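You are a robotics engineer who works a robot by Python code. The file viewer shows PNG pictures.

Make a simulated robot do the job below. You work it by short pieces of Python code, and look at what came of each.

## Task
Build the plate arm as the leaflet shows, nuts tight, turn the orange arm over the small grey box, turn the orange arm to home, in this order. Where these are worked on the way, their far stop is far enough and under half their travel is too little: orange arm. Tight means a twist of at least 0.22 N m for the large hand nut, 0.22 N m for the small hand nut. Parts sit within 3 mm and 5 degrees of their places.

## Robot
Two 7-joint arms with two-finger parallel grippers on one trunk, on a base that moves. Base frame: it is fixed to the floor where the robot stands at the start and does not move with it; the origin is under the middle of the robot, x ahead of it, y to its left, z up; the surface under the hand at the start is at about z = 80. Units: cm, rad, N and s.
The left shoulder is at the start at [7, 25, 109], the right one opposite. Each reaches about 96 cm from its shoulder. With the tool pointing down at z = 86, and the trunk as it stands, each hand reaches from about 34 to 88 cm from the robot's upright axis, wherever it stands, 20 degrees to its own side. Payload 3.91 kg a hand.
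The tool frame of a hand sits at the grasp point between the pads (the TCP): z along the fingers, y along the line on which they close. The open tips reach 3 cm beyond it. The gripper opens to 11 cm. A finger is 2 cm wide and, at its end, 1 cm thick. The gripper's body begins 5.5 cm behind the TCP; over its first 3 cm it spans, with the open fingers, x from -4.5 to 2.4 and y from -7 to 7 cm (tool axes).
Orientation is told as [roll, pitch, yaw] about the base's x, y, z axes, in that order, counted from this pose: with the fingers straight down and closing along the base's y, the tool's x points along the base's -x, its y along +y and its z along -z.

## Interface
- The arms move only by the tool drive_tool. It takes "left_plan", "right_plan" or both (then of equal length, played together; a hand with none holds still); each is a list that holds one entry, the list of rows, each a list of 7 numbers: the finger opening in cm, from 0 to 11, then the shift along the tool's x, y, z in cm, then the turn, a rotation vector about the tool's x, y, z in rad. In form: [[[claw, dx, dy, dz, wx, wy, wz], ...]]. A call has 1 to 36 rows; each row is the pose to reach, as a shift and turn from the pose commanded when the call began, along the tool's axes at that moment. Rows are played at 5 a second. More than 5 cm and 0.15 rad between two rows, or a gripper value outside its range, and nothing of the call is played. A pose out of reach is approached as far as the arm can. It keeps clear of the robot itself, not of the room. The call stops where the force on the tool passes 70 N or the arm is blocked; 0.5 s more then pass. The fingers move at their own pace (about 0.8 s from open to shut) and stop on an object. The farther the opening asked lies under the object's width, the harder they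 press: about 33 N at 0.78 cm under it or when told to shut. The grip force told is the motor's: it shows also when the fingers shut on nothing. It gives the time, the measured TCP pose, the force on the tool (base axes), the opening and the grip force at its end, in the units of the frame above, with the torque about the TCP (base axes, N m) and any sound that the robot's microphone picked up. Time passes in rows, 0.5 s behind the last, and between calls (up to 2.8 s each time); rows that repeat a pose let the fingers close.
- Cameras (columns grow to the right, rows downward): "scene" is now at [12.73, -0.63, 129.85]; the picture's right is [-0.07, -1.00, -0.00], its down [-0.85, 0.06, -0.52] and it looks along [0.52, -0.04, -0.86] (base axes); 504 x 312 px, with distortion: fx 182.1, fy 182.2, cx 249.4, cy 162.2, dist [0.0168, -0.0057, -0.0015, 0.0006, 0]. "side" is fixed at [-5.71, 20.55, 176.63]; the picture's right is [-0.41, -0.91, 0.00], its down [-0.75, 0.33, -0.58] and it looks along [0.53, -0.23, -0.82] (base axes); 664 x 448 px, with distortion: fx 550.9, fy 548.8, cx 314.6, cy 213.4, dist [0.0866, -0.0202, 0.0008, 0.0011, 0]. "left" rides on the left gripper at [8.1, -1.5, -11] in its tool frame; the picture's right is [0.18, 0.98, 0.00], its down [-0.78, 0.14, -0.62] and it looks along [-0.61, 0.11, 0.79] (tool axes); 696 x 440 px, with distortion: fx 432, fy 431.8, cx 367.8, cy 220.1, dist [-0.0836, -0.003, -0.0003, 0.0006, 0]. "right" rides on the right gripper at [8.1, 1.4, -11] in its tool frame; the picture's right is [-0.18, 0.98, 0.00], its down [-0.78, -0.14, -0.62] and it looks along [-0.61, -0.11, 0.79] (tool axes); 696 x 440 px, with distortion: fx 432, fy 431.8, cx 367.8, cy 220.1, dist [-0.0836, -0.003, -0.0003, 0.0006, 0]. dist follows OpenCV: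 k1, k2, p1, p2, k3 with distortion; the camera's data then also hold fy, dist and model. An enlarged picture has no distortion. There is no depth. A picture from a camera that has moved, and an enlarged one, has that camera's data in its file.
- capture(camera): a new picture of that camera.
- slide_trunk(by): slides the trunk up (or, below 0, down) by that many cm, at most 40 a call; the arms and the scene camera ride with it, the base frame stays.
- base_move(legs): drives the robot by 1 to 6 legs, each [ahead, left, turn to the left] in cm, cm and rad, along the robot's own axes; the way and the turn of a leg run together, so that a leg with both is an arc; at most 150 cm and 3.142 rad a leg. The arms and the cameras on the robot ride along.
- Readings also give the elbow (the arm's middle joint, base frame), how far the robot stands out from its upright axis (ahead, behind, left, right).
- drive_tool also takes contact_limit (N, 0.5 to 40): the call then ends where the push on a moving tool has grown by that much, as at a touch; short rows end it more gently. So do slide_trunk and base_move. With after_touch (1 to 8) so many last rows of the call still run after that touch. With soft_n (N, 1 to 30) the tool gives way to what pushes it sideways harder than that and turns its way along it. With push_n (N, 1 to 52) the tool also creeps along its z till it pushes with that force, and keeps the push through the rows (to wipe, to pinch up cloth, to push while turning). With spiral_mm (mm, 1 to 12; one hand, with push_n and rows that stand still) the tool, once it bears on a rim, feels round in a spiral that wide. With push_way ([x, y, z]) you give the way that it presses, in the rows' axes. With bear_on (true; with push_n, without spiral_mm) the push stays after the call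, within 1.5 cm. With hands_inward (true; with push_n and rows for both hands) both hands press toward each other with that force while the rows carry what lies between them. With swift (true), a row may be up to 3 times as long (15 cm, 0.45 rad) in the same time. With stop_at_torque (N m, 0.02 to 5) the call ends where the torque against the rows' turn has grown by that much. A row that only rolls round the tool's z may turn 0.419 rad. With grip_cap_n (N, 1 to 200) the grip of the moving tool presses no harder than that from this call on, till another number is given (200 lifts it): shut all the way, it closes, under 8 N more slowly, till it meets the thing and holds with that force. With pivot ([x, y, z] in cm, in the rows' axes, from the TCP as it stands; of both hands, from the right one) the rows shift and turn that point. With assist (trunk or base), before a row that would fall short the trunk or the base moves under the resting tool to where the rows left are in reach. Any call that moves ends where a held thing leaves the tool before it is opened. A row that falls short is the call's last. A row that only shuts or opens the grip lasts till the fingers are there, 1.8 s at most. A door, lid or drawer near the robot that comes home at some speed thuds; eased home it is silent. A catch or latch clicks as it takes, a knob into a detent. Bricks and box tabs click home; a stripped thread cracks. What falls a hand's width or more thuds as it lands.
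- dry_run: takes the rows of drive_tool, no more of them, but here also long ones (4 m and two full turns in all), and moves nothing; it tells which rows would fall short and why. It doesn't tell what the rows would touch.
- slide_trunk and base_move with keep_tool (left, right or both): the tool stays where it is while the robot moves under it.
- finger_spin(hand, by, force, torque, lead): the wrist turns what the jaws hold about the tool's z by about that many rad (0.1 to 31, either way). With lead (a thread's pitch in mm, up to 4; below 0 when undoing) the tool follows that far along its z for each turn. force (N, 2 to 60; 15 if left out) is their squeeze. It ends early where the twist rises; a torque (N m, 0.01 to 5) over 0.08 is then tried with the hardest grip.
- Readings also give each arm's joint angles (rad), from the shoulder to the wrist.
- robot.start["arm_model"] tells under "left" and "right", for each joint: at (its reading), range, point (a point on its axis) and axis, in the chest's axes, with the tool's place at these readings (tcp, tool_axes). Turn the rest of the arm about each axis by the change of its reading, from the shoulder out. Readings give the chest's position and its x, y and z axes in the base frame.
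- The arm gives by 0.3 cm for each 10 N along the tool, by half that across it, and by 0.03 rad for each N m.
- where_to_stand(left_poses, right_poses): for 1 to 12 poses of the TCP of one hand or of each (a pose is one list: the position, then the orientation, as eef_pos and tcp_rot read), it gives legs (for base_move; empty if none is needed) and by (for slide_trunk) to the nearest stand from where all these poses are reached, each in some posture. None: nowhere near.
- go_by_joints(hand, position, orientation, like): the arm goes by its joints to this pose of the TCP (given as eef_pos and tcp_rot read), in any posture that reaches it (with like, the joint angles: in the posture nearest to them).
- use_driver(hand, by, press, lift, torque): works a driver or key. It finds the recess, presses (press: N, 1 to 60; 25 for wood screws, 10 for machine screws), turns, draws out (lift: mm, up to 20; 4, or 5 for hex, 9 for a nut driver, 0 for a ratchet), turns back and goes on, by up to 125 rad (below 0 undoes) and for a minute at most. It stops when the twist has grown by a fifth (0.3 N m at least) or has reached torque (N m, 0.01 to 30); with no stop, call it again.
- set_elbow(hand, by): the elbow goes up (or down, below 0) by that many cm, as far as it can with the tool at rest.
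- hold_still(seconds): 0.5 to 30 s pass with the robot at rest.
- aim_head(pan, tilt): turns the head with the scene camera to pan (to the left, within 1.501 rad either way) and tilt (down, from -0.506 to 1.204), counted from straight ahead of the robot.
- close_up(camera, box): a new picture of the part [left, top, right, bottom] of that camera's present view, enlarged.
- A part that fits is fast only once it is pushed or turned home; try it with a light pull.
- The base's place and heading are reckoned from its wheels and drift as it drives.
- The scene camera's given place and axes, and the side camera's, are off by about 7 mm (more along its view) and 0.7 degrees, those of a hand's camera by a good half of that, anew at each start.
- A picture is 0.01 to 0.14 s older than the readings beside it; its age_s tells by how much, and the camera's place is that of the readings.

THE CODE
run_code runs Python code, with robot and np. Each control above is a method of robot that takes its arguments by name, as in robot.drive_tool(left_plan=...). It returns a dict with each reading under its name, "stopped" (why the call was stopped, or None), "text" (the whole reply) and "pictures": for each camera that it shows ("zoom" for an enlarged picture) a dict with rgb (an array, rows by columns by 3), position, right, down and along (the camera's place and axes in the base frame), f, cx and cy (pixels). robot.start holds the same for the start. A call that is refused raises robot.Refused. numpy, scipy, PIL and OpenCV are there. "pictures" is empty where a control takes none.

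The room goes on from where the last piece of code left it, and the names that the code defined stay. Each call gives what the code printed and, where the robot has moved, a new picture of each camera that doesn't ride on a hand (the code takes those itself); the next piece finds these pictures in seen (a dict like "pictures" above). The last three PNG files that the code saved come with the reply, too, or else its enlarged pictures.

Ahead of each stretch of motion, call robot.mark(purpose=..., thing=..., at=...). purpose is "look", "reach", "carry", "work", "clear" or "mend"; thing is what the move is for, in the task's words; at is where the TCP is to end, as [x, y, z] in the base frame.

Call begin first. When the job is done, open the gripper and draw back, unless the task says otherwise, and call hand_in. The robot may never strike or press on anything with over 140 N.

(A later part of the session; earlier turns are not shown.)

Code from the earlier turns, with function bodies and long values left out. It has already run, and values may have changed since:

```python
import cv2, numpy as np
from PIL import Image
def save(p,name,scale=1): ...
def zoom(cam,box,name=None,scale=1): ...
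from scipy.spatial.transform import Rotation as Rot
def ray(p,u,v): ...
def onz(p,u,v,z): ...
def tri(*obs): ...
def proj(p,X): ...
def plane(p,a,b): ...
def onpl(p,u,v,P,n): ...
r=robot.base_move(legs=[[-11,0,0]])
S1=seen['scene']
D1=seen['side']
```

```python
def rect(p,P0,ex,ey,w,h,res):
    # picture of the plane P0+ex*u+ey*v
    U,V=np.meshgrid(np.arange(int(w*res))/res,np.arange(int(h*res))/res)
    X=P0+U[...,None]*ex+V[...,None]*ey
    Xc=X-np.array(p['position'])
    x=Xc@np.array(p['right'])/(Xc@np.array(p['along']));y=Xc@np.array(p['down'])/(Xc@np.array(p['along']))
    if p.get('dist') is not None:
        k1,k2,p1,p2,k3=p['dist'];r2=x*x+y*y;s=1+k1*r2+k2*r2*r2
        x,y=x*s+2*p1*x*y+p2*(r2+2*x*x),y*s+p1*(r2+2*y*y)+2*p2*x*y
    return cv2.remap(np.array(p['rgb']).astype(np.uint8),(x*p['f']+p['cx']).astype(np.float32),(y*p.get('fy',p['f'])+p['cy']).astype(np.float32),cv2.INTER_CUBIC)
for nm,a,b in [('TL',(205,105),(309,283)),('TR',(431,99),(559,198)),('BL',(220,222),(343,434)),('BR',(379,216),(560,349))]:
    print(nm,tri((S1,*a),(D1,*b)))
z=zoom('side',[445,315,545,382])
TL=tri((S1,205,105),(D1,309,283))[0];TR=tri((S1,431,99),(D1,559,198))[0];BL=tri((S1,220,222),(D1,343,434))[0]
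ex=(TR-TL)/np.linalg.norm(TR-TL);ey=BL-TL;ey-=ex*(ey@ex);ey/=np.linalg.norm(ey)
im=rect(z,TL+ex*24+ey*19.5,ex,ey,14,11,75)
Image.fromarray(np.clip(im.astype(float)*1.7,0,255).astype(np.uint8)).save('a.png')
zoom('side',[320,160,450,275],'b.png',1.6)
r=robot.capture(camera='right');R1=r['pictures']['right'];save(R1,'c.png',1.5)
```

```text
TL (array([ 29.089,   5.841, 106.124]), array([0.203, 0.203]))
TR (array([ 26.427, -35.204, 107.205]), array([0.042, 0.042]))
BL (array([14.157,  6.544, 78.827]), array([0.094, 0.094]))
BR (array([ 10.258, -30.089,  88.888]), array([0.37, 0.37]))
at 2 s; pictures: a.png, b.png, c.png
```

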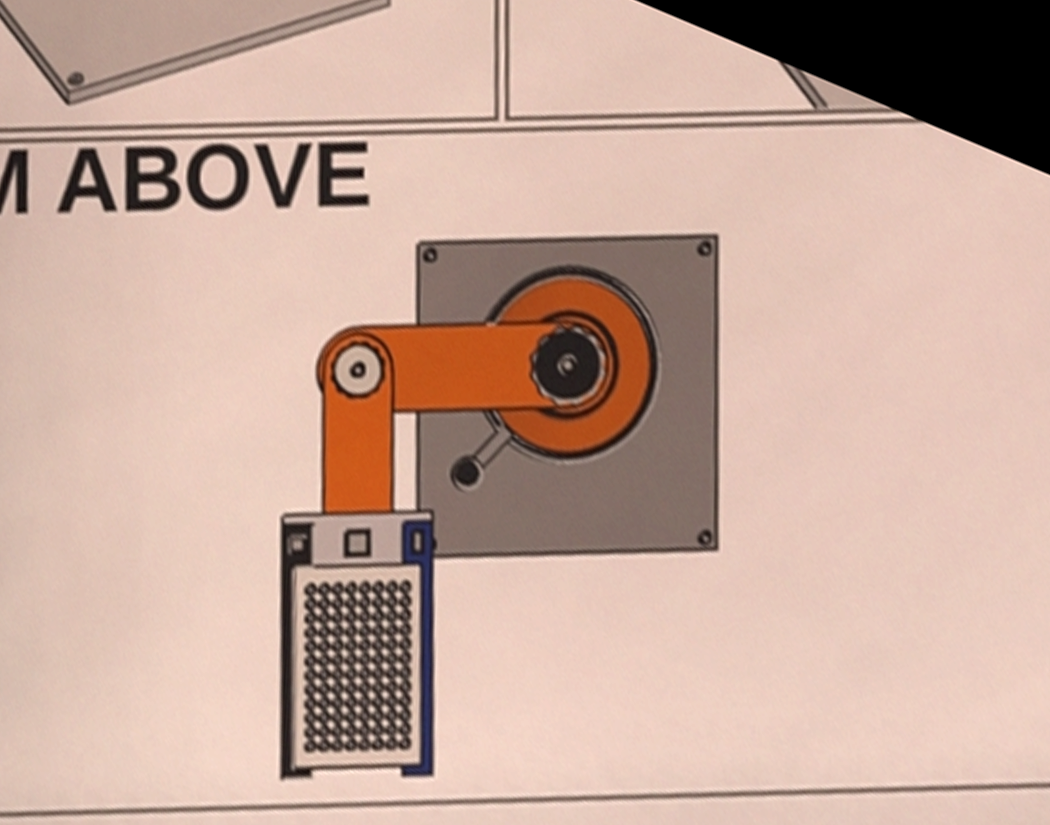

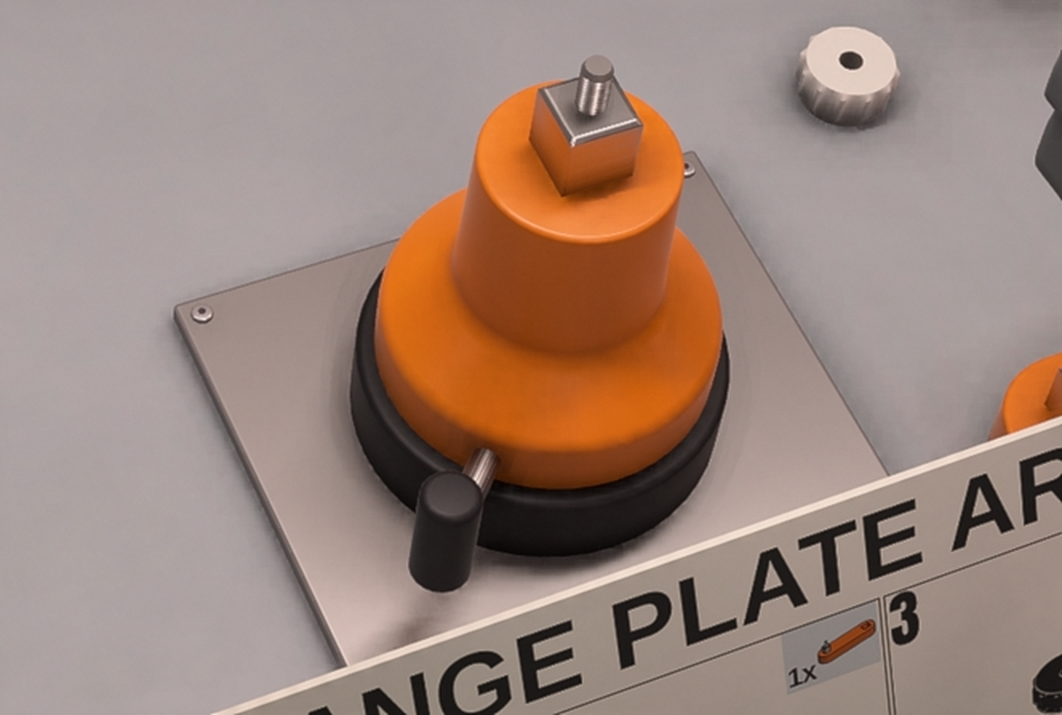

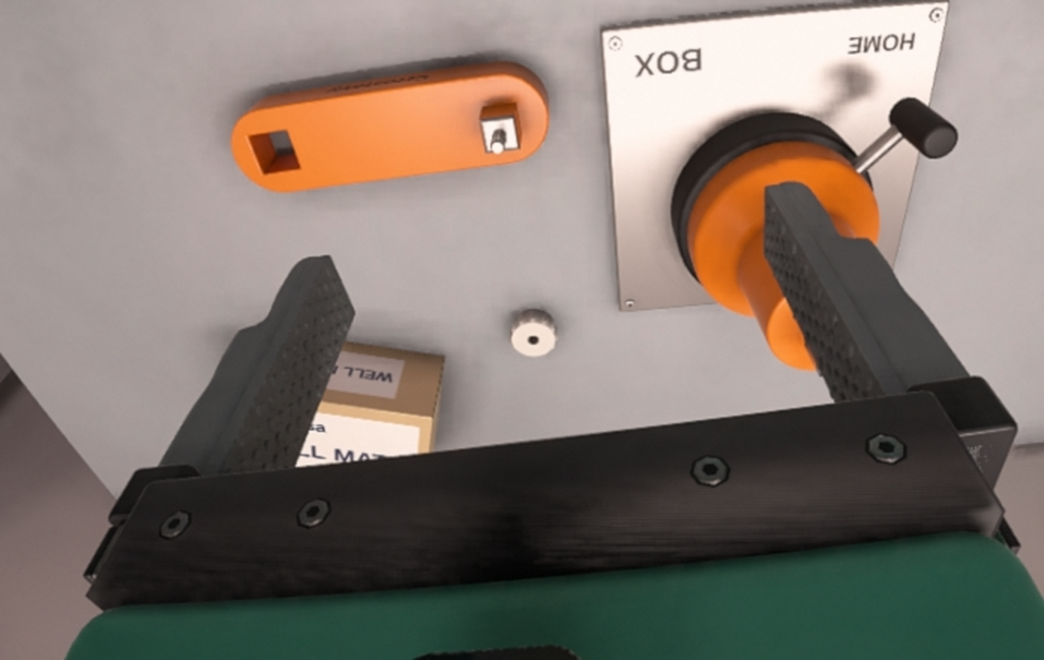

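```python
Z0=79.0
for nm,uv in dict(pl_nr=(601/1.5,26/1.5),pl_nl=(948/1.5,2/1.5),pl_fr=(619/1.5,310/1.5),topL=(0,0),topM=(300,0),topR=(695,0)).items(): print(nm,onz(R1,*uv,79.5))
print('hole',onz(R1,271/1.5,152/1.5,81.7),'peg',onz(R1,499/1.5,134/1.5,84))
print('fore hole',onz(D1,141,378,81.5),'peg',onz(D1,119,322,82.7))
print('bar',onz(D1,231.5,331,81.3),onz(D1,254.5,330.5,80.5),onz(D1,276.5,329,81.3))
print('black',onz(D1,86,309,80),onz(D1,89,243,80))
print('plate',[onz(D1,*uv,80.4) for uv in [(195.5,388),(266,370.5),(276.5,416),(203,436)]])
print('foot',onz(D1,301,333,79),onz(D1,343,434,79))
print('pod top',tri((S1,165,81),(D1,149,228)))
zoom('side',[270,260,400,448],'a.png',1.6)
zoom('scene',[330,60,504,230],'b.png',2)
r=robot.capture(camera='left');L1=r['pictures']['left'];save(L1,'c.png',1.5)
```

```text
pl_nr [ 36.385 -29.326  79.5  ]
pl_nl [38.122 -9.07  79.5  ]
pl_fr [ 56.765 -30.772  79.5  ]
topL [ 26.899 -64.324  79.5  ]
topM [ 33.397 -37.528  79.5  ]
topR [38.658 -3.077 79.5  ]
hole [ 39.241 -50.334  81.7  ] peg [ 40.05  -35.903  84.   ]
fore hole [36.072 34.725 81.5  ] peg [47.306 35.753 82.7  ]
bar [37.885 17.81  81.3  ] [36.601 13.887 80.5  ] [34.871 10.156 81.3  ]
black [54.023 41.193 80.   ] [68.696 37.923 80.   ]
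plate [array([30.936, 26.8  , 80.4  ]), array([28.769, 14.617, 80.4  ]), array([20.836, 15.758, 80.4  ]), array([22.892, 27.891, 80.4  ])]
foot [33.238  6.008 79.   ] [14.027  6.585 79.   ]
pod top (array([60.651, 24.993, 89.653]), array([0.64, 0.64]))
at 2 s; pictures: a.png, b.png, c.png
```

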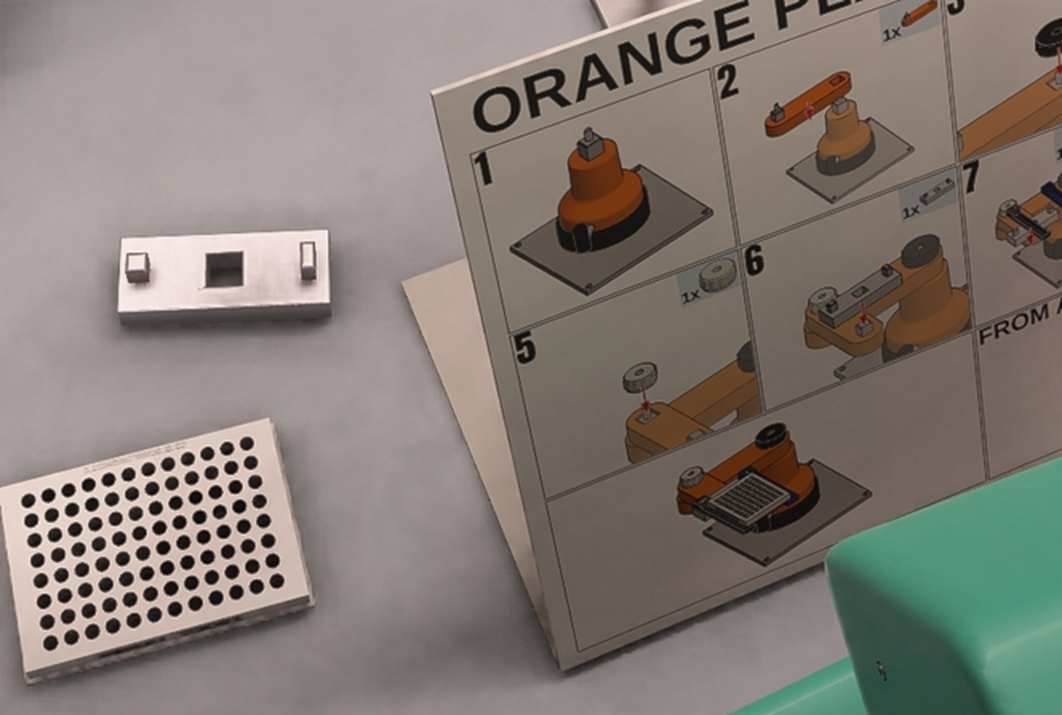

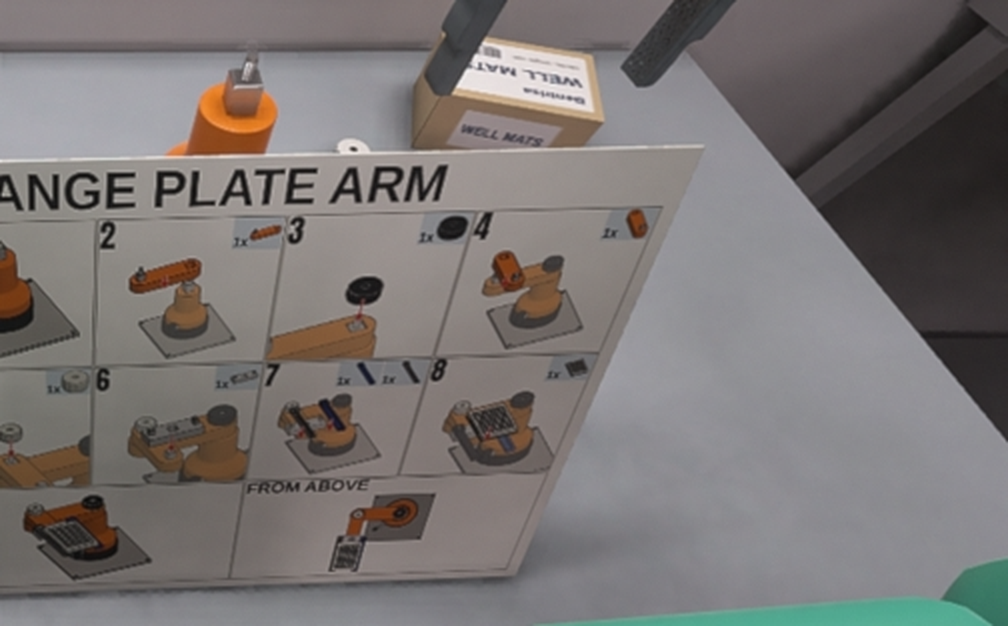

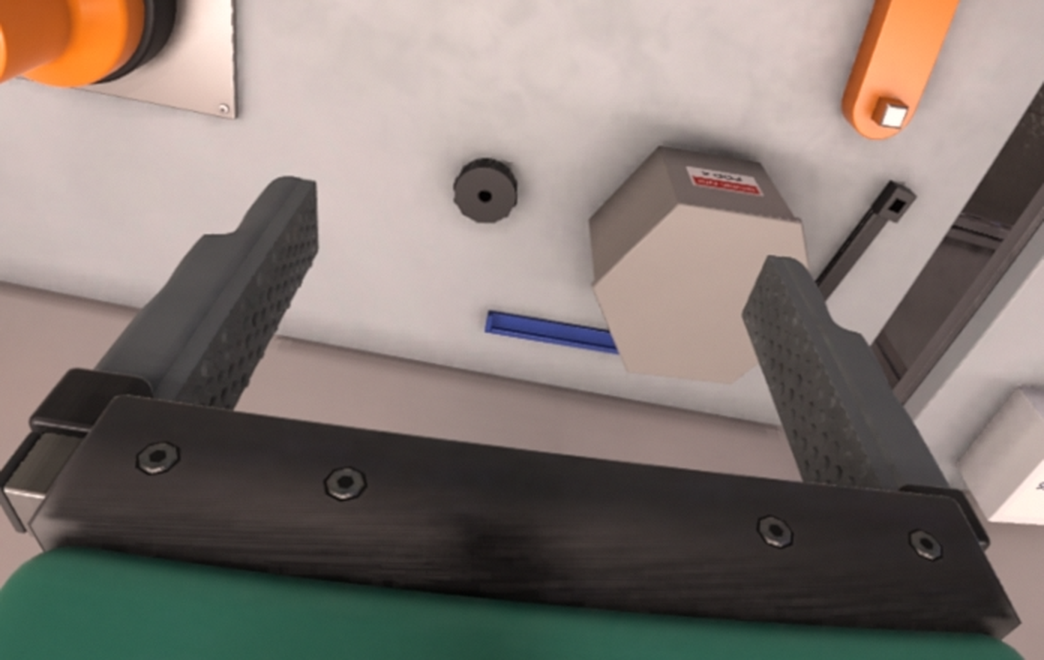

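```python
zRa=zoom('right',[140,10,380,162],'a.png',1.5)
zRb=zoom('right',[390,0,660,171],'b.png',1.5)
zRc=zoom('right',[300,185,416,258],'c.png',1.5)
print([onz(S1,*uv,79) for uv in [(48,245),(133,74),(426,75),(400,229)]])
```

```text
[array([11.712, 49.983, 79.   ]), array([83.202, 46.691, 79.   ]), array([ 72.306, -85.239,  79.   ]), array([  9.022, -41.082,  79.   ])]
at 2 s; pictures: a.png, b.png, c.png
```

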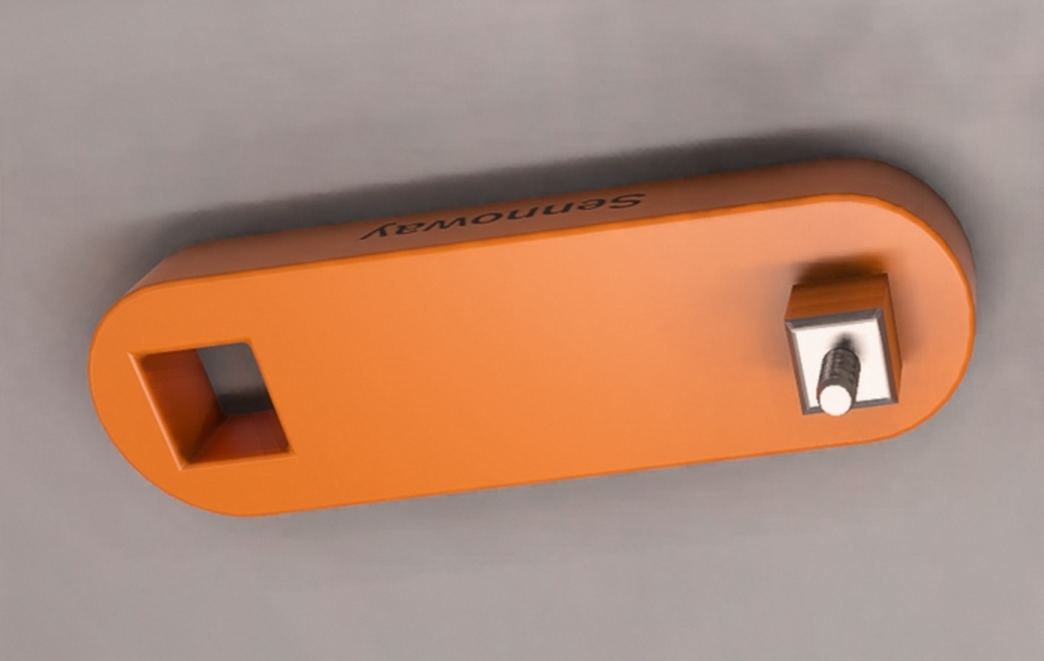

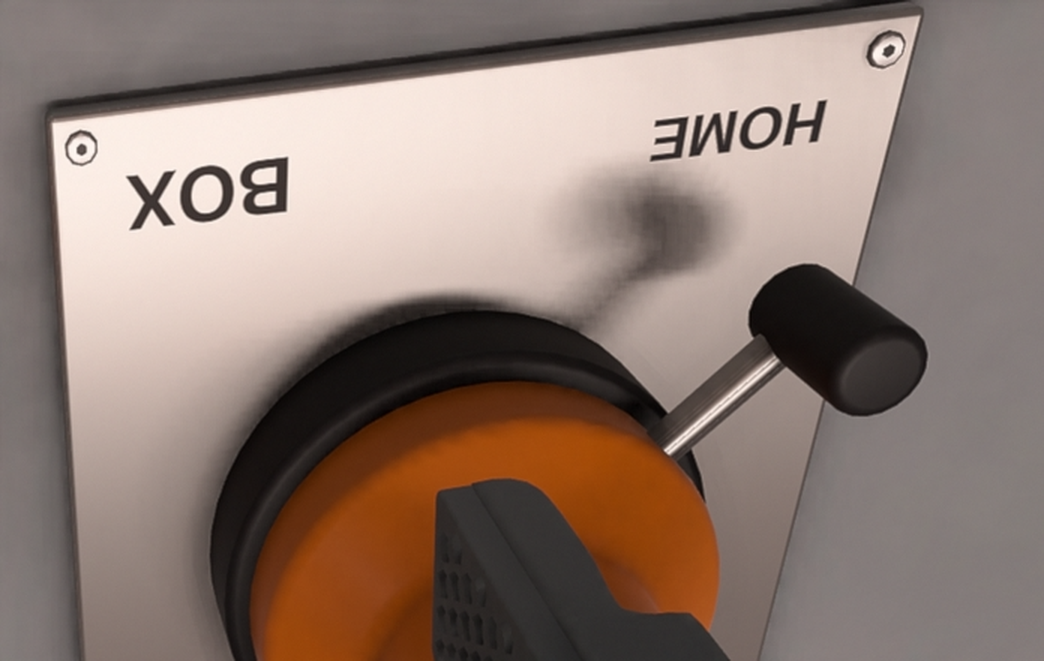

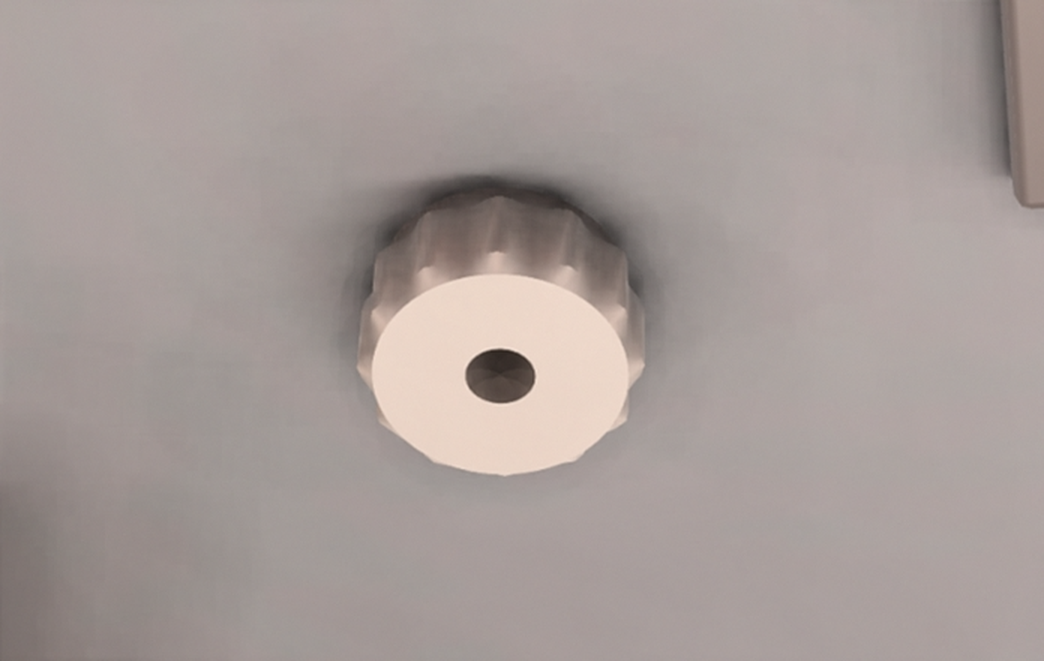

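```python
zD=zoom('side',[340,150,450,224],'a.png',1.6)
zS=zoom('scene',[268,62,352,114],'b.png',2)
zD2=zoom('side',[445,175,555,249],'c.png',1.6)
for z in (zD,zS,zD2,zRa): print({k:v for k,v in z.items() if k!='rgb'},z['rgb'].shape)
```

```text
{'position': array([ -5.71,  20.55, 176.63]), 'right': array([-0.407, -0.914,  0.   ]), 'down': array([-0.746,  0.332, -0.577]), 'along': array([ 0.527, -0.235, -0.817]), 'f': 3318.5, 'cx': -149.8, 'cy': 382.7, 'age_s': 0.057} (447, 664, 3)
{'position': array([  1.9 ,  -0.65, 129.84]), 'right': array([-0.072, -0.997, -0.001]), 'down': array([-0.853,  0.062, -0.518]), 'along': array([ 0.516, -0.037, -0.856]), 'f': 1099.7, 'cx': -111.4, 'cy': 600.6, 'age_s': 0.049} (313, 504, 3)
{'position': array([ -5.71,  20.55, 176.63]), 'right': array([-0.407, -0.914,  0.   ]), 'down': array([-0.746,  0.332, -0.577]), 'along': array([ 0.527, -0.235, -0.817]), 'f': 3333.4, 'cx': -775.6, 'cy': 231.9, 'age_s': 0.057} (447, 664, 3)
{'position': array([ 27.37, -30.6 , 119.23]), 'right': array([0.181, 0.984, 0.001]), 'down': array([ 0.776, -0.144,  0.614]), 'along': array([ 0.604, -0.11 , -0.79 ]), 'f': 1169.6, 'cx': 655.6, 'cy': 598.1, 'age_s': 0.046} (441, 696, 3)
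at 2 s; pictures: a.png, b.png, c.png
```

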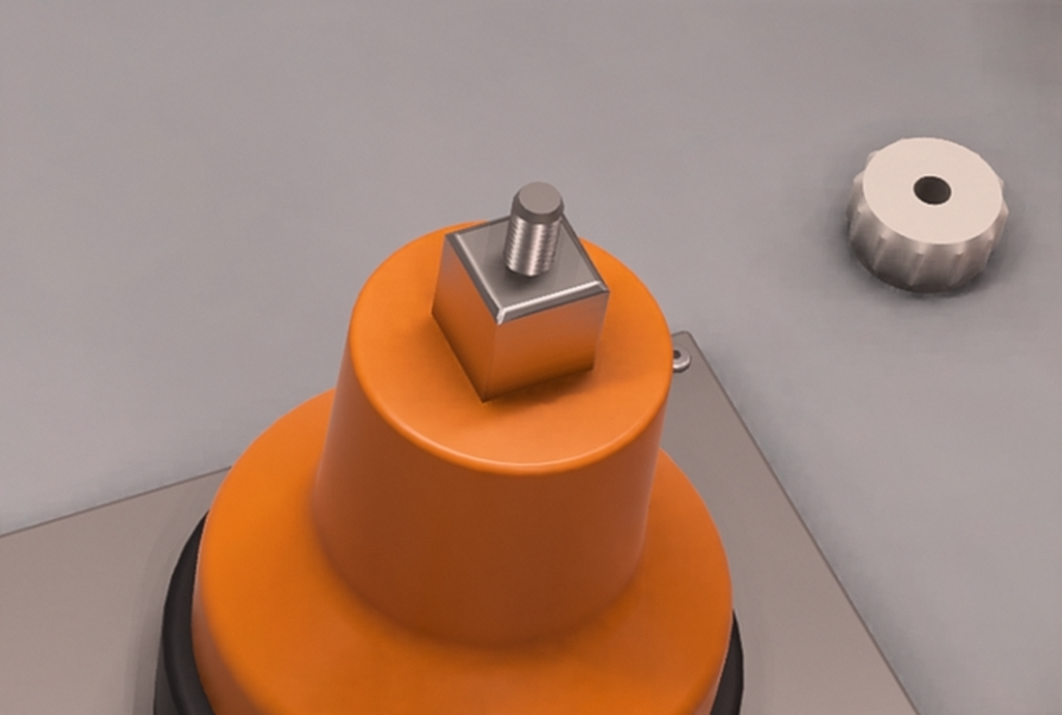

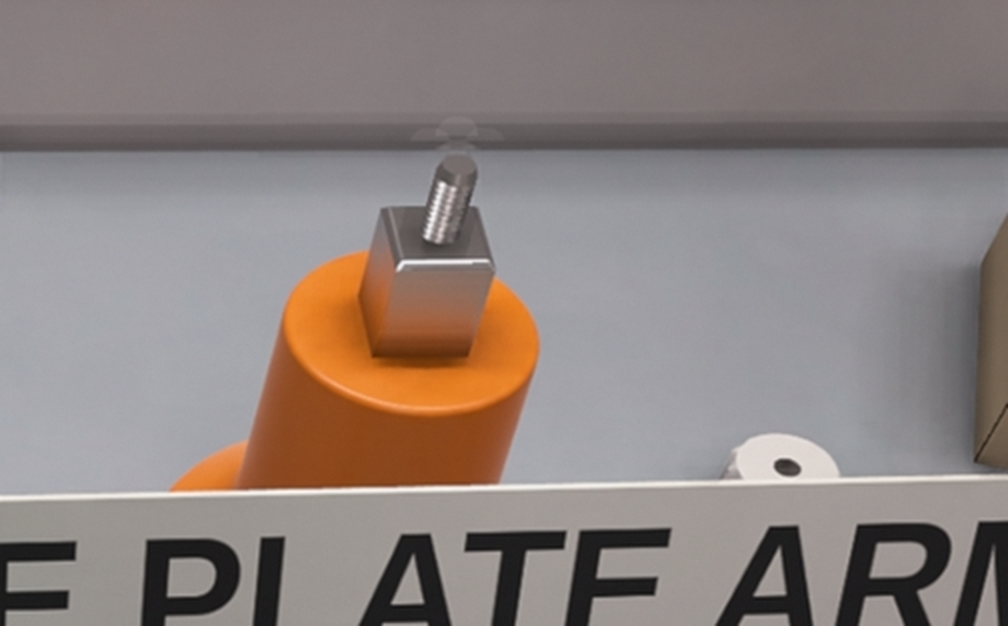

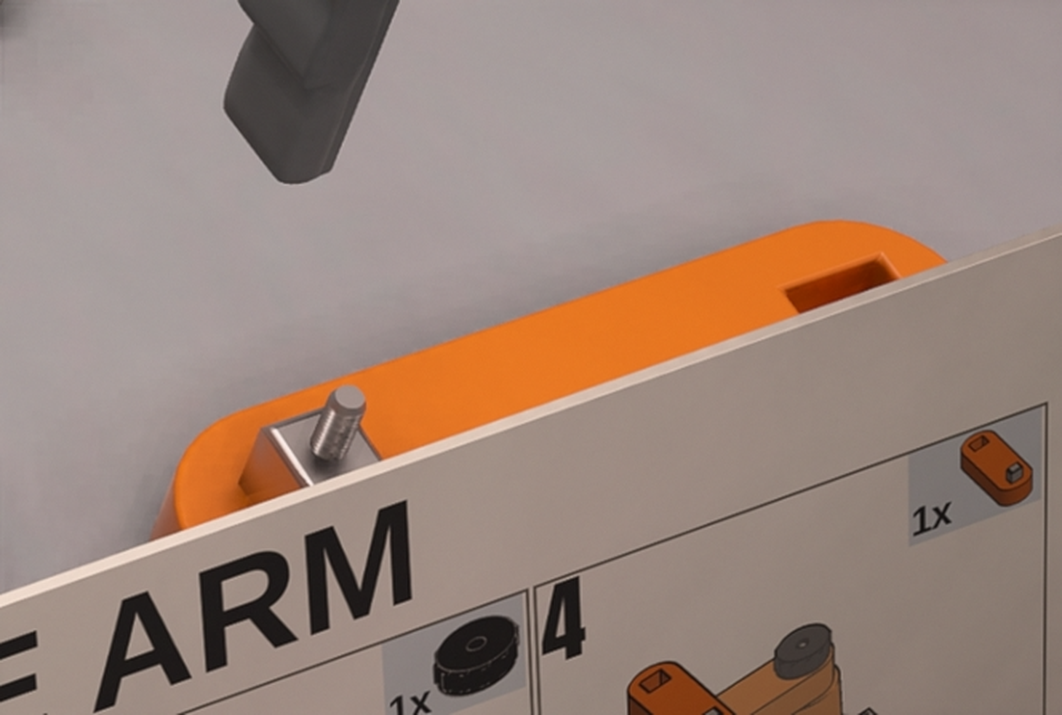

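```python
def U(p,u,v,s): return (p,(u+.5)/s-.5,(v+.5)/s-.5)
st=tri(U(zD,539,199,1.6),U(zS,458,168,2));print('stud top',st)
print('peg bottom near-left',tri(U(zD,484,400,1.6),U(zS,373,356,2)))
print('peg bottom near-right',tri(U(zD,593,369,1.6),U(zS,468,355,2)))
print('peg bottom far-left',tri(U(zD,432,314,1.6),U(zS,359,297,2)))
print('peg top near-left',tri(U(zD,498,323,1.6),U(zS,396,271,2)))
print('peg top near-right',tri(U(zD,608,292,1.6),U(zS,495,270,2)))
print('white nut',tri(U(zD,932,189,1.6),U(zS,787,466,2)),tri(U(zD,932,189,1.6),U(zRc,500,375,1.5)),tri(U(zS,787,466,2),U(zRc,500,375,1.5)))
print('arm stud',tri(U(zD2,348,399,1.6),U(zRa,835,399,1.5)))
print('arm hole c1',tri(U(zD2,780,289,1.6),U(zRa,294,452,1.5)),tri(U(zD2,882,252,1.6),U(zRa,180,471,1.5)))
print('screw far right',tri(U(zD,677,357,1.6),U(R1,629,304,1.5)))
```

```text
stud top (array([ 47.544, -19.585,  98.558]), array([0.184, 0.184]))
peg bottom near-left (array([ 46.378, -18.303,  94.368]), array([0.202, 0.202]))
peg bottom near-right (array([ 46.085, -20.555,  94.506]), array([0.203, 0.203]))
peg bottom far-left (array([ 48.766, -18.465,  94.255]), array([0.223, 0.223]))
peg top near-left (array([ 46.42 , -18.324,  96.713]), array([0.19, 0.19]))
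peg top near-right (array([ 46.148, -20.584,  96.822]), array([0.203, 0.203]))
white nut (array([ 54.838, -35.986,  82.813]), array([0.159, 0.159])) (array([ 56.723, -37.319,  80.84 ]), array([0.524, 0.524])) (array([ 57.076, -37.524,  81.007]), array([0.142, 0.142]))
arm stud (array([ 40.046, -36.175,  84.596]), array([0.511, 0.511]))
arm hole c1 (array([ 41.557, -50.717,  78.222]), array([0.383, 0.383])) (array([ 42.084, -54.541,  76.789]), array([0.339, 0.339]))
screw far right (array([ 55.542, -29.904,  79.674]), array([0.531, 0.531]))
at 2 s; pictures: none, as the robot has not moved
```

```python
from scipy.spatial.transform import Slerp
from scipy.interpolate import PchipInterpolator
RREF=np.diag([-1.,1,-1])
def Rrpy(r,p,y): return Rot.from_euler('xyz',[r,p,y]).as_matrix()@RREF
def Ryaw(deg): return Rrpy(0,0,np.radians(deg))
def rpy(R): return Rot.from_matrix(R@RREF).as_euler('xyz')
def Rz(deg): return Rot.from_euler('z',deg,degrees=True).as_matrix()
ST={}
def upd(r):
    for k,v in r.items():
        if k not in('pictures','text'): ST[k]=v
    return r
def pose(h): return np.array(ST[h+'_eef_pos'],float),Rrpy(*ST[h+'_tcp_rot'])
def brief(r,hs=('left','right')):
    print('t',r.get('time'),'stopped:',r.get('stopped'))
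    for h in hs:
        print(h,'pos',r[h+'_eef_pos'],'rpy deg',np.degrees(r[h+'_tcp_rot']).round(1),'F',r[h+'_wrist_force'],'T',r[h+'_wrist_torque'],'w',r[h+'_width'],'gf',r[h+'_gripper_force'],'elbow',r[h+'_elbow'],'q',r[h+'_joint angles'])
    for l in r['text'].split('\n'):
        k=l.split(':')[0]
        if not any(k==h+s for h in('left','right') for s in('_eef_pos','_tcp_rot','_wrist_force','_wrist_torque','_width','_gripper_force','_joint angles','_elbow')) and k not in('time','trunk travel left (down, up)','robot x, y, heading','stands out','chest position','chest axes','head pan, tilt'): print('  >',l)
def dense(p0,R0_,w0,wps,blend=3.0):
    # wps: (pos,R,width); corners rounded
    P=[np.array(p0,float)];Rs=[R0_];W=[w0]
    for p,R,w in wps:
        P.append(np.array(p,float) if p is not None else P[-1]);Rs.append(R if R is not None else Rs[-1]);W.append(w if w is not None else W[-1])
    seg=[max(np.linalg.norm(P[i+1]-P[i]),np.linalg.norm(Rot.from_matrix(Rs[i].T@Rs[i+1]).as_rotvec())*32,1e-3) for i in range(len(P)-1)]
    s=np.r_[0,np.cumsum(seg)];ds=0.05;n=max(int(s[-1]/ds),4);t=np.linspace(0,s[-1],n+1)
    X=np.stack([np.interp(t,s,np.array(P)[:,k]) for k in range(3)],1);Wd=np.interp(t,s,W)
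    Q=Slerp(s,Rot.from_matrix(np.array(Rs)))(t).as_quat()
    for i in range(1,len(Q)):
        if Q[i]@Q[i-1]<0: Q[i]*=-1
    k=min(int(blend/ds),n-1)
    if len(wps)>1 and k>0:
        def sm(A):
            B=np.r_[2*A[0]-A[k:0:-1],A,2*A[-1]-A[-2:-k-2:-1]];ker=np.ones(2*k+1)/(2*k+1)
            return np.stack([np.convolve(B[:,j],ker,'valid') for j in range(A.shape[1])],1)
        X=sm(X);Q=sm(Q)
    return X,Rot.from_quat(Q),Wd,s[-1]
def rows_for(h,wps,step=4.0,n=None,blend=3.0,w0=None,start=None):
    p0,R0_=start if start else pose(h)
    X,Q,Wd,Ltot=dense(p0,R0_,WID[h] if w0 is None else w0,wps,blend)
    if n is None: n=int(np.ceil(Ltot/step*1.0))+2
    a=min(2.5/n,0.5);u=np.linspace(0,1,n+1)[1:]
    v=1/(1-a);f=np.where(u<a,v*u*u/(2*a),np.where(u>1-a,1-v*(1-u)**2/(2*a),v*(u-a/2)))
    rows=[]
    for ff in f:
        i=int(round(ff*(len(X)-1)))
        d=R0_.T@(X[i]-p0);w=Rot.from_matrix(R0_.T@Q[i].as_matrix()).as_rotvec()
        if rows:
            pw=np.array(rows[-1][4:]);nw=np.linalg.norm(w)
            if nw>1e-6:
                alt=w*(1-2*np.pi/nw)
                if np.linalg.norm(alt-pw)<np.linalg.norm(w-pw): w=alt
        rows.append([float(np.clip(Wd[i],0,11))]+[float(x) for x in d]+[float(x) for x in w])
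    return rows
WID={'left':11.,'right':11.}
def dry(h,wps,**k):
    rows=rows_for(h,wps,**k);r=robot.dry_run(**{h+'_plan':[rows]});print(len(rows),'rows:',r['text']);return r
def go(h,wps,step=4.0,n=None,blend=3.0,w0=None,hold=0,quiet=False,**kw):
    rows=rows_for(h,wps,step,n,blend,w0);rows+= [rows[-1]]*hold
    r=upd(robot.drive_tool(**{h+'_plan':[rows]},**kw));WID[h]=rows[-1][0]
    if not quiet: brief(r,(h,))
    return r
upd(r0:=robot.capture(camera='scene'));print(ST.keys())
```

```text
dict_keys(['stopped', 'taken'])
at 2 s; pictures: none, as the robot has not moved
```

```python
ST.update({'left_eef_pos':[45.43,10.56,115.23],'left_tcp_rot':[0.002,0.002,0.001],'right_eef_pos':[35.39,-32.09,108.0],'right_tcp_rot':[0.003,0.001,0.001]})
# leaflet edge from closer pictures
za=zoom('scene',[180,90,240,127],'a.png',2); zb=zoom('side',[285,260,345,300],'b.png',1.6)
zc=zoom('side',[520,180,580,220],'c.png',1.6)
Lz=np.array([-0.484,0.03,-0.875]);Le=np.array([0.065,0.998,0.]);Lz-=Le*(Lz@Le);Lz/=np.linalg.norm(Lz);Le/=np.linalg.norm(Le)
RL=np.stack([Le,np.cross(Lz,Le),Lz],1);print(RL,np.degrees(rpy(RL)))
G=np.array([27.8,-14.7,106.2])+Lz*1.0
r=dry('right',[(np.array([37,-24,113]),None,None),(G-Lz*7,RL,4),(G,RL,4)],n=24)
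print(r.keys())
```

```text
[[ 0.065  0.873 -0.484]
 [ 0.998 -0.057  0.032]
 [ 0.    -0.485 -0.875]] [-28.995   0.    -93.726]
24 rows: every row is in reach
dict_keys(['stopped', 'text', 'every row is in reach', 'pictures'])
at 2 s; pictures: scene, side, a.png, b.png, c.png
```

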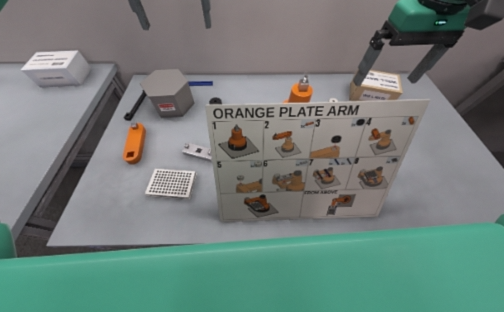

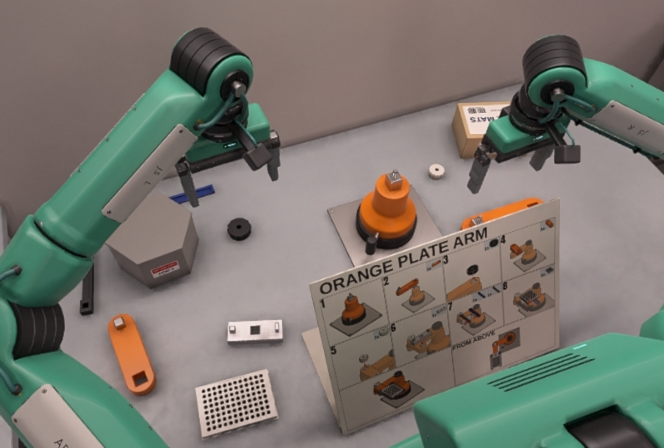

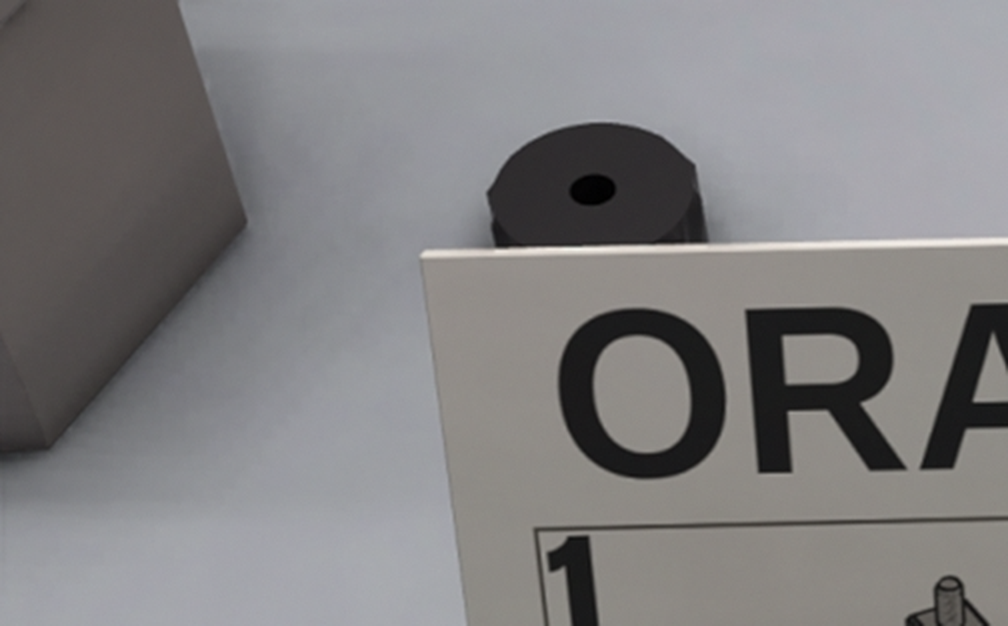

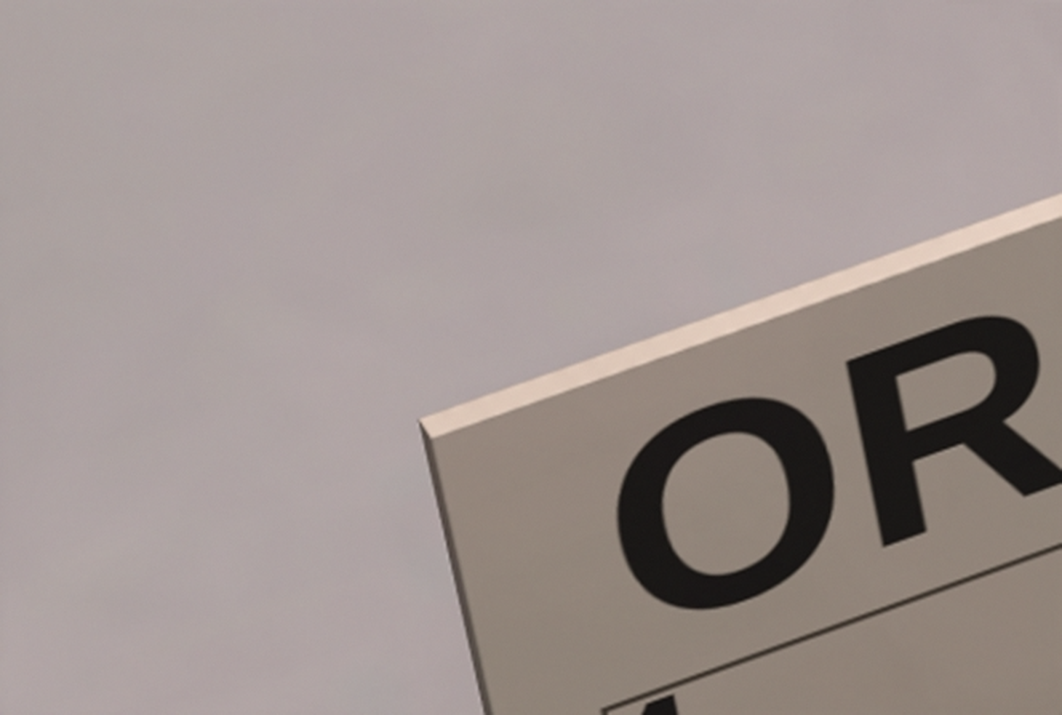

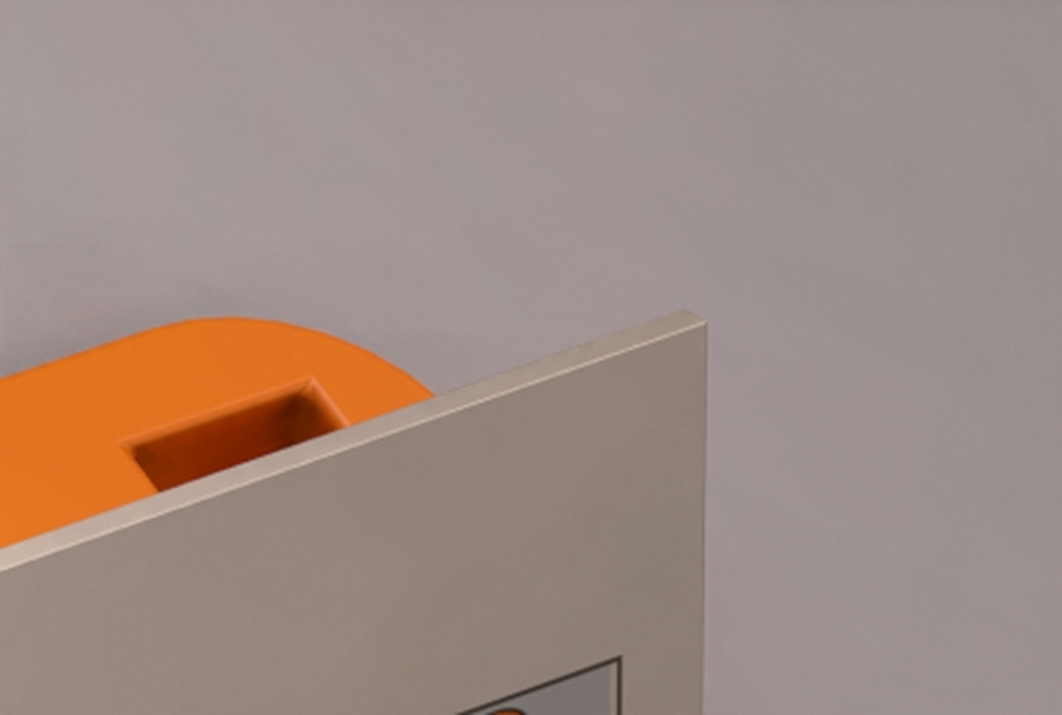

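```python
robot.mark(purpose='reach',thing='leaflet',at=list(G.round(1)))
r=go('right',[(np.array([36,-27,112.5]),Rot.from_rotvec(Rot.from_matrix(RL@RREF).as_rotvec()*0.35).as_matrix()@RREF,7),(G-Lz*7,RL,4.5)])
R2=robot.capture(camera='right')['pictures']['right'];save(R2,'a.png',1.5)
```

```text
t 6.2 stopped: None
right pos [30.56, -14.89, 111.54] rpy deg [-29.   -0.1 -93.7] F [0.3, -0.2, 0.3] T [0.01, 0.03, -0.02] w 4.49 gf 0.1 elbow [21.91, -47.86, 129.07] q [2.264, 0.658, -1.908, 1.894, -0.562, 1.705, -0.361]
  > right joints allow a turn about the tool's z of: [3.84, -2.967]
at 6 s; pictures: scene, side, a.png
```

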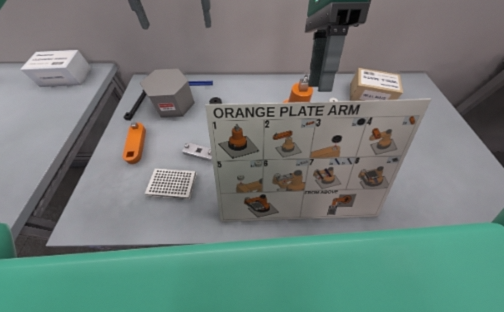

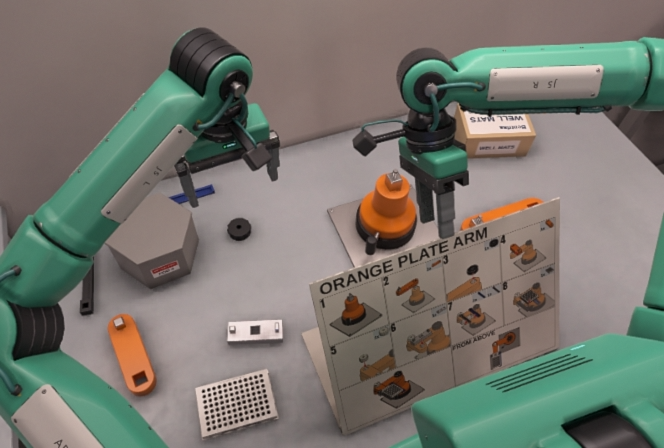

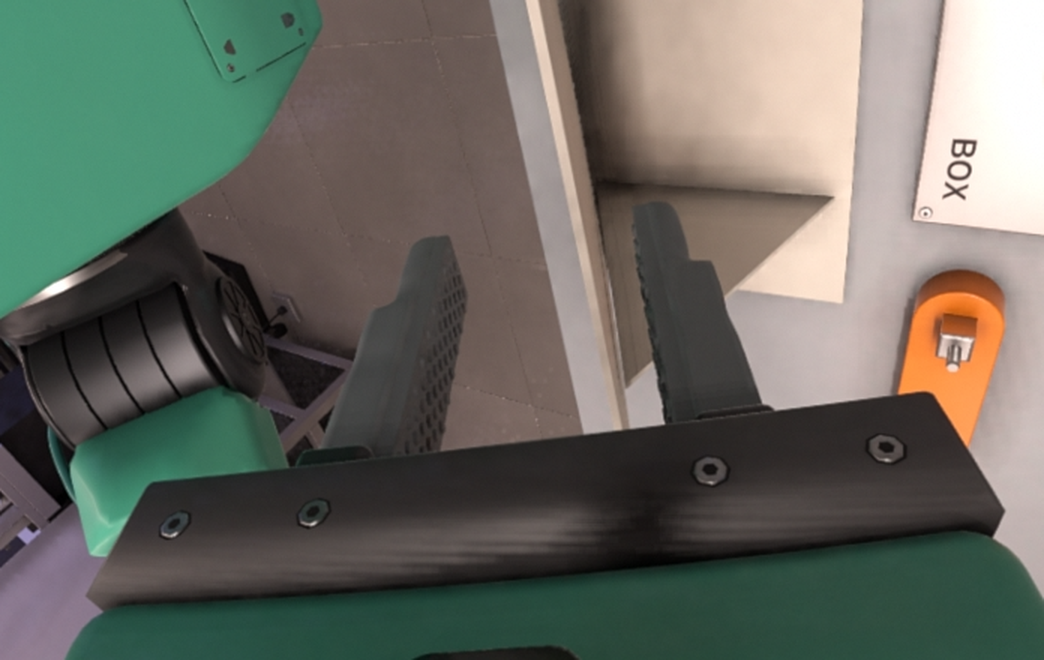

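```python
p,R=pose('right')
o1,n1=plane(R2,(536/1.5,1/1.5),(620/1.5,428/1.5))
for cam,a,b in [(seen['scene'],(208,105),(430,99)),(seen['side'],(309,283.5),(559.5,198.5))]:
    for uv in (a,b):
        X=onpl(cam,*uv,o1,n1);print(X,R.T@(X-p))
print([onz(R2,u/1.5,v/1.5,79.5) for u,v in [(843,302),(862,0),(833,197),(598,182)]])
print('table edge',[onz(R2,u/1.5,v/1.5,79.2) for u,v in [(490,0),(581,430)]])
print('board bottom',[onz(R2,u/1.5,v/1.5,79.5) for u,v in [(559,0),(598,182)]])
z=zoom('right',[330,0,600,300],'a.png',1.5)
```

```text
[ 29.026   5.174 106.184] [19.935  0.118  6.016]
[ 27.391 -36.381 106.196] [-21.639   1.056   5.575]
[ 28.934   6.012 105.986] [20.766  0.086  6.258]
[ 27.055 -36.411 105.669] [-21.689   1.021   6.198]
[array([ 31.518, -37.147,  79.5  ]), array([ 32.282, -16.331,  79.5  ]), array([ 30.694, -28.637,  79.5  ]), array([ 13.161, -27.892,  79.5  ])]
table edge [array([  7.33 , -13.531,  79.2  ]), array([  4.178, -58.911,  79.2  ])]
board bottom [array([ 13.154, -14.232,  79.5  ]), array([ 13.161, -27.892,  79.5  ])]
at 6 s; pictures: a.png
```

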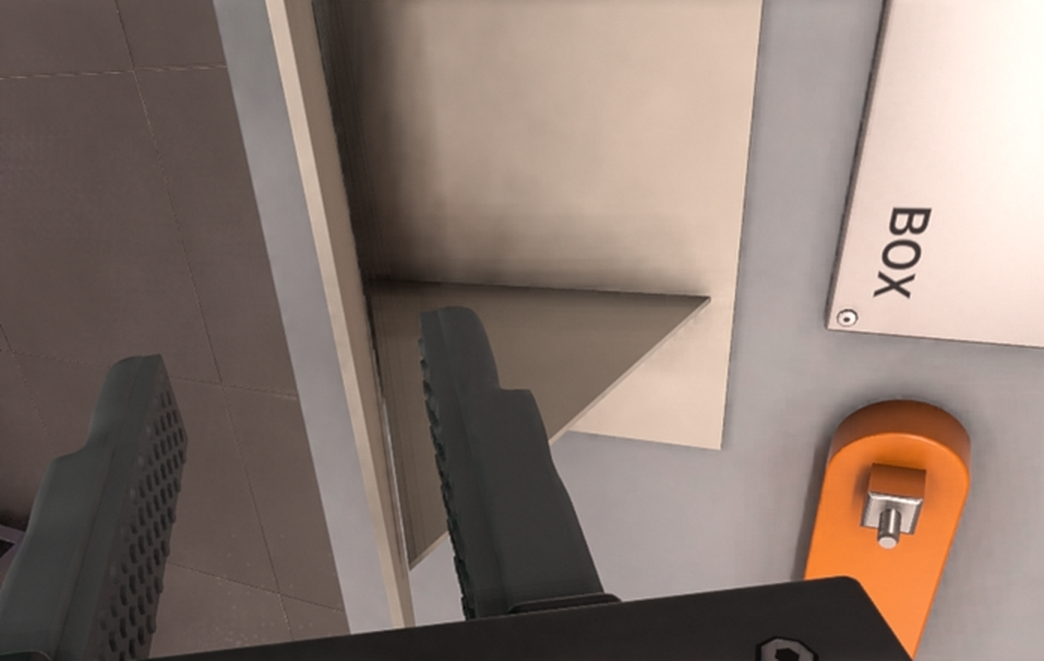

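```python
Le=np.array([np.sin(np.radians(2.4)),np.cos(np.radians(2.4)),0]);Ln=np.array([Le[1],-Le[0],0])
Lz=-Ln*np.sin(np.radians(30))+np.array([0,0,-np.cos(np.radians(30))])
RL=np.stack([Le,np.cross(Lz,Le),Lz],1)
E=p+R@np.array([-0.4,0.6,6.0]);G=E+Lz*1.2;print(E,G)
r=go('right',[(G-Lz*4.5,RL,4),(G,RL,2.5)],n=7)
if r['stopped'] is None:
    r=go('right',[(None,None,0)],n=1,w0=0,hold=2)
z=zoom('right',[250,60,520,300],'a.png',1.5)
```

```text
[ 28.15  -15.147 106.004] [ 27.55  -15.122 104.965]
t 8.3 stopped: None
right pos [27.56, -15.11, 105.02] rpy deg [-30.3  -0.1 -92.8] F [0.4, 0.7, -0.3] T [-0.04, 0.04, 0.0] w 2.48 gf 0.0 elbow [22.3, -48.9, 127.23] q [2.199, 0.695, -1.962, 2.049, -0.635, 1.569, -0.347]
  > right joints allow a turn about the tool's z of: [3.84, -2.967]
t 9.3 stopped: None
right pos [27.68, -14.99, 104.9] rpy deg [-29.9   0.2 -92.6] F [-0.1, 0.4, -0.2] T [0.06, -0.07, 0.05] w 0.29 gf 33.5 elbow [22.3, -48.9, 127.23] q [2.199, 0.695, -1.96, 2.049, -0.637, 1.566, -0.349]
  > left_mean force: [0.13, -0.14, 0.0]
  > right_mean force: [-0.23, -0.28, 0.09]
  > right joints allow a turn about the tool's z of: [3.84, -2.967]
at 9 s; pictures: scene, side, a.png
```

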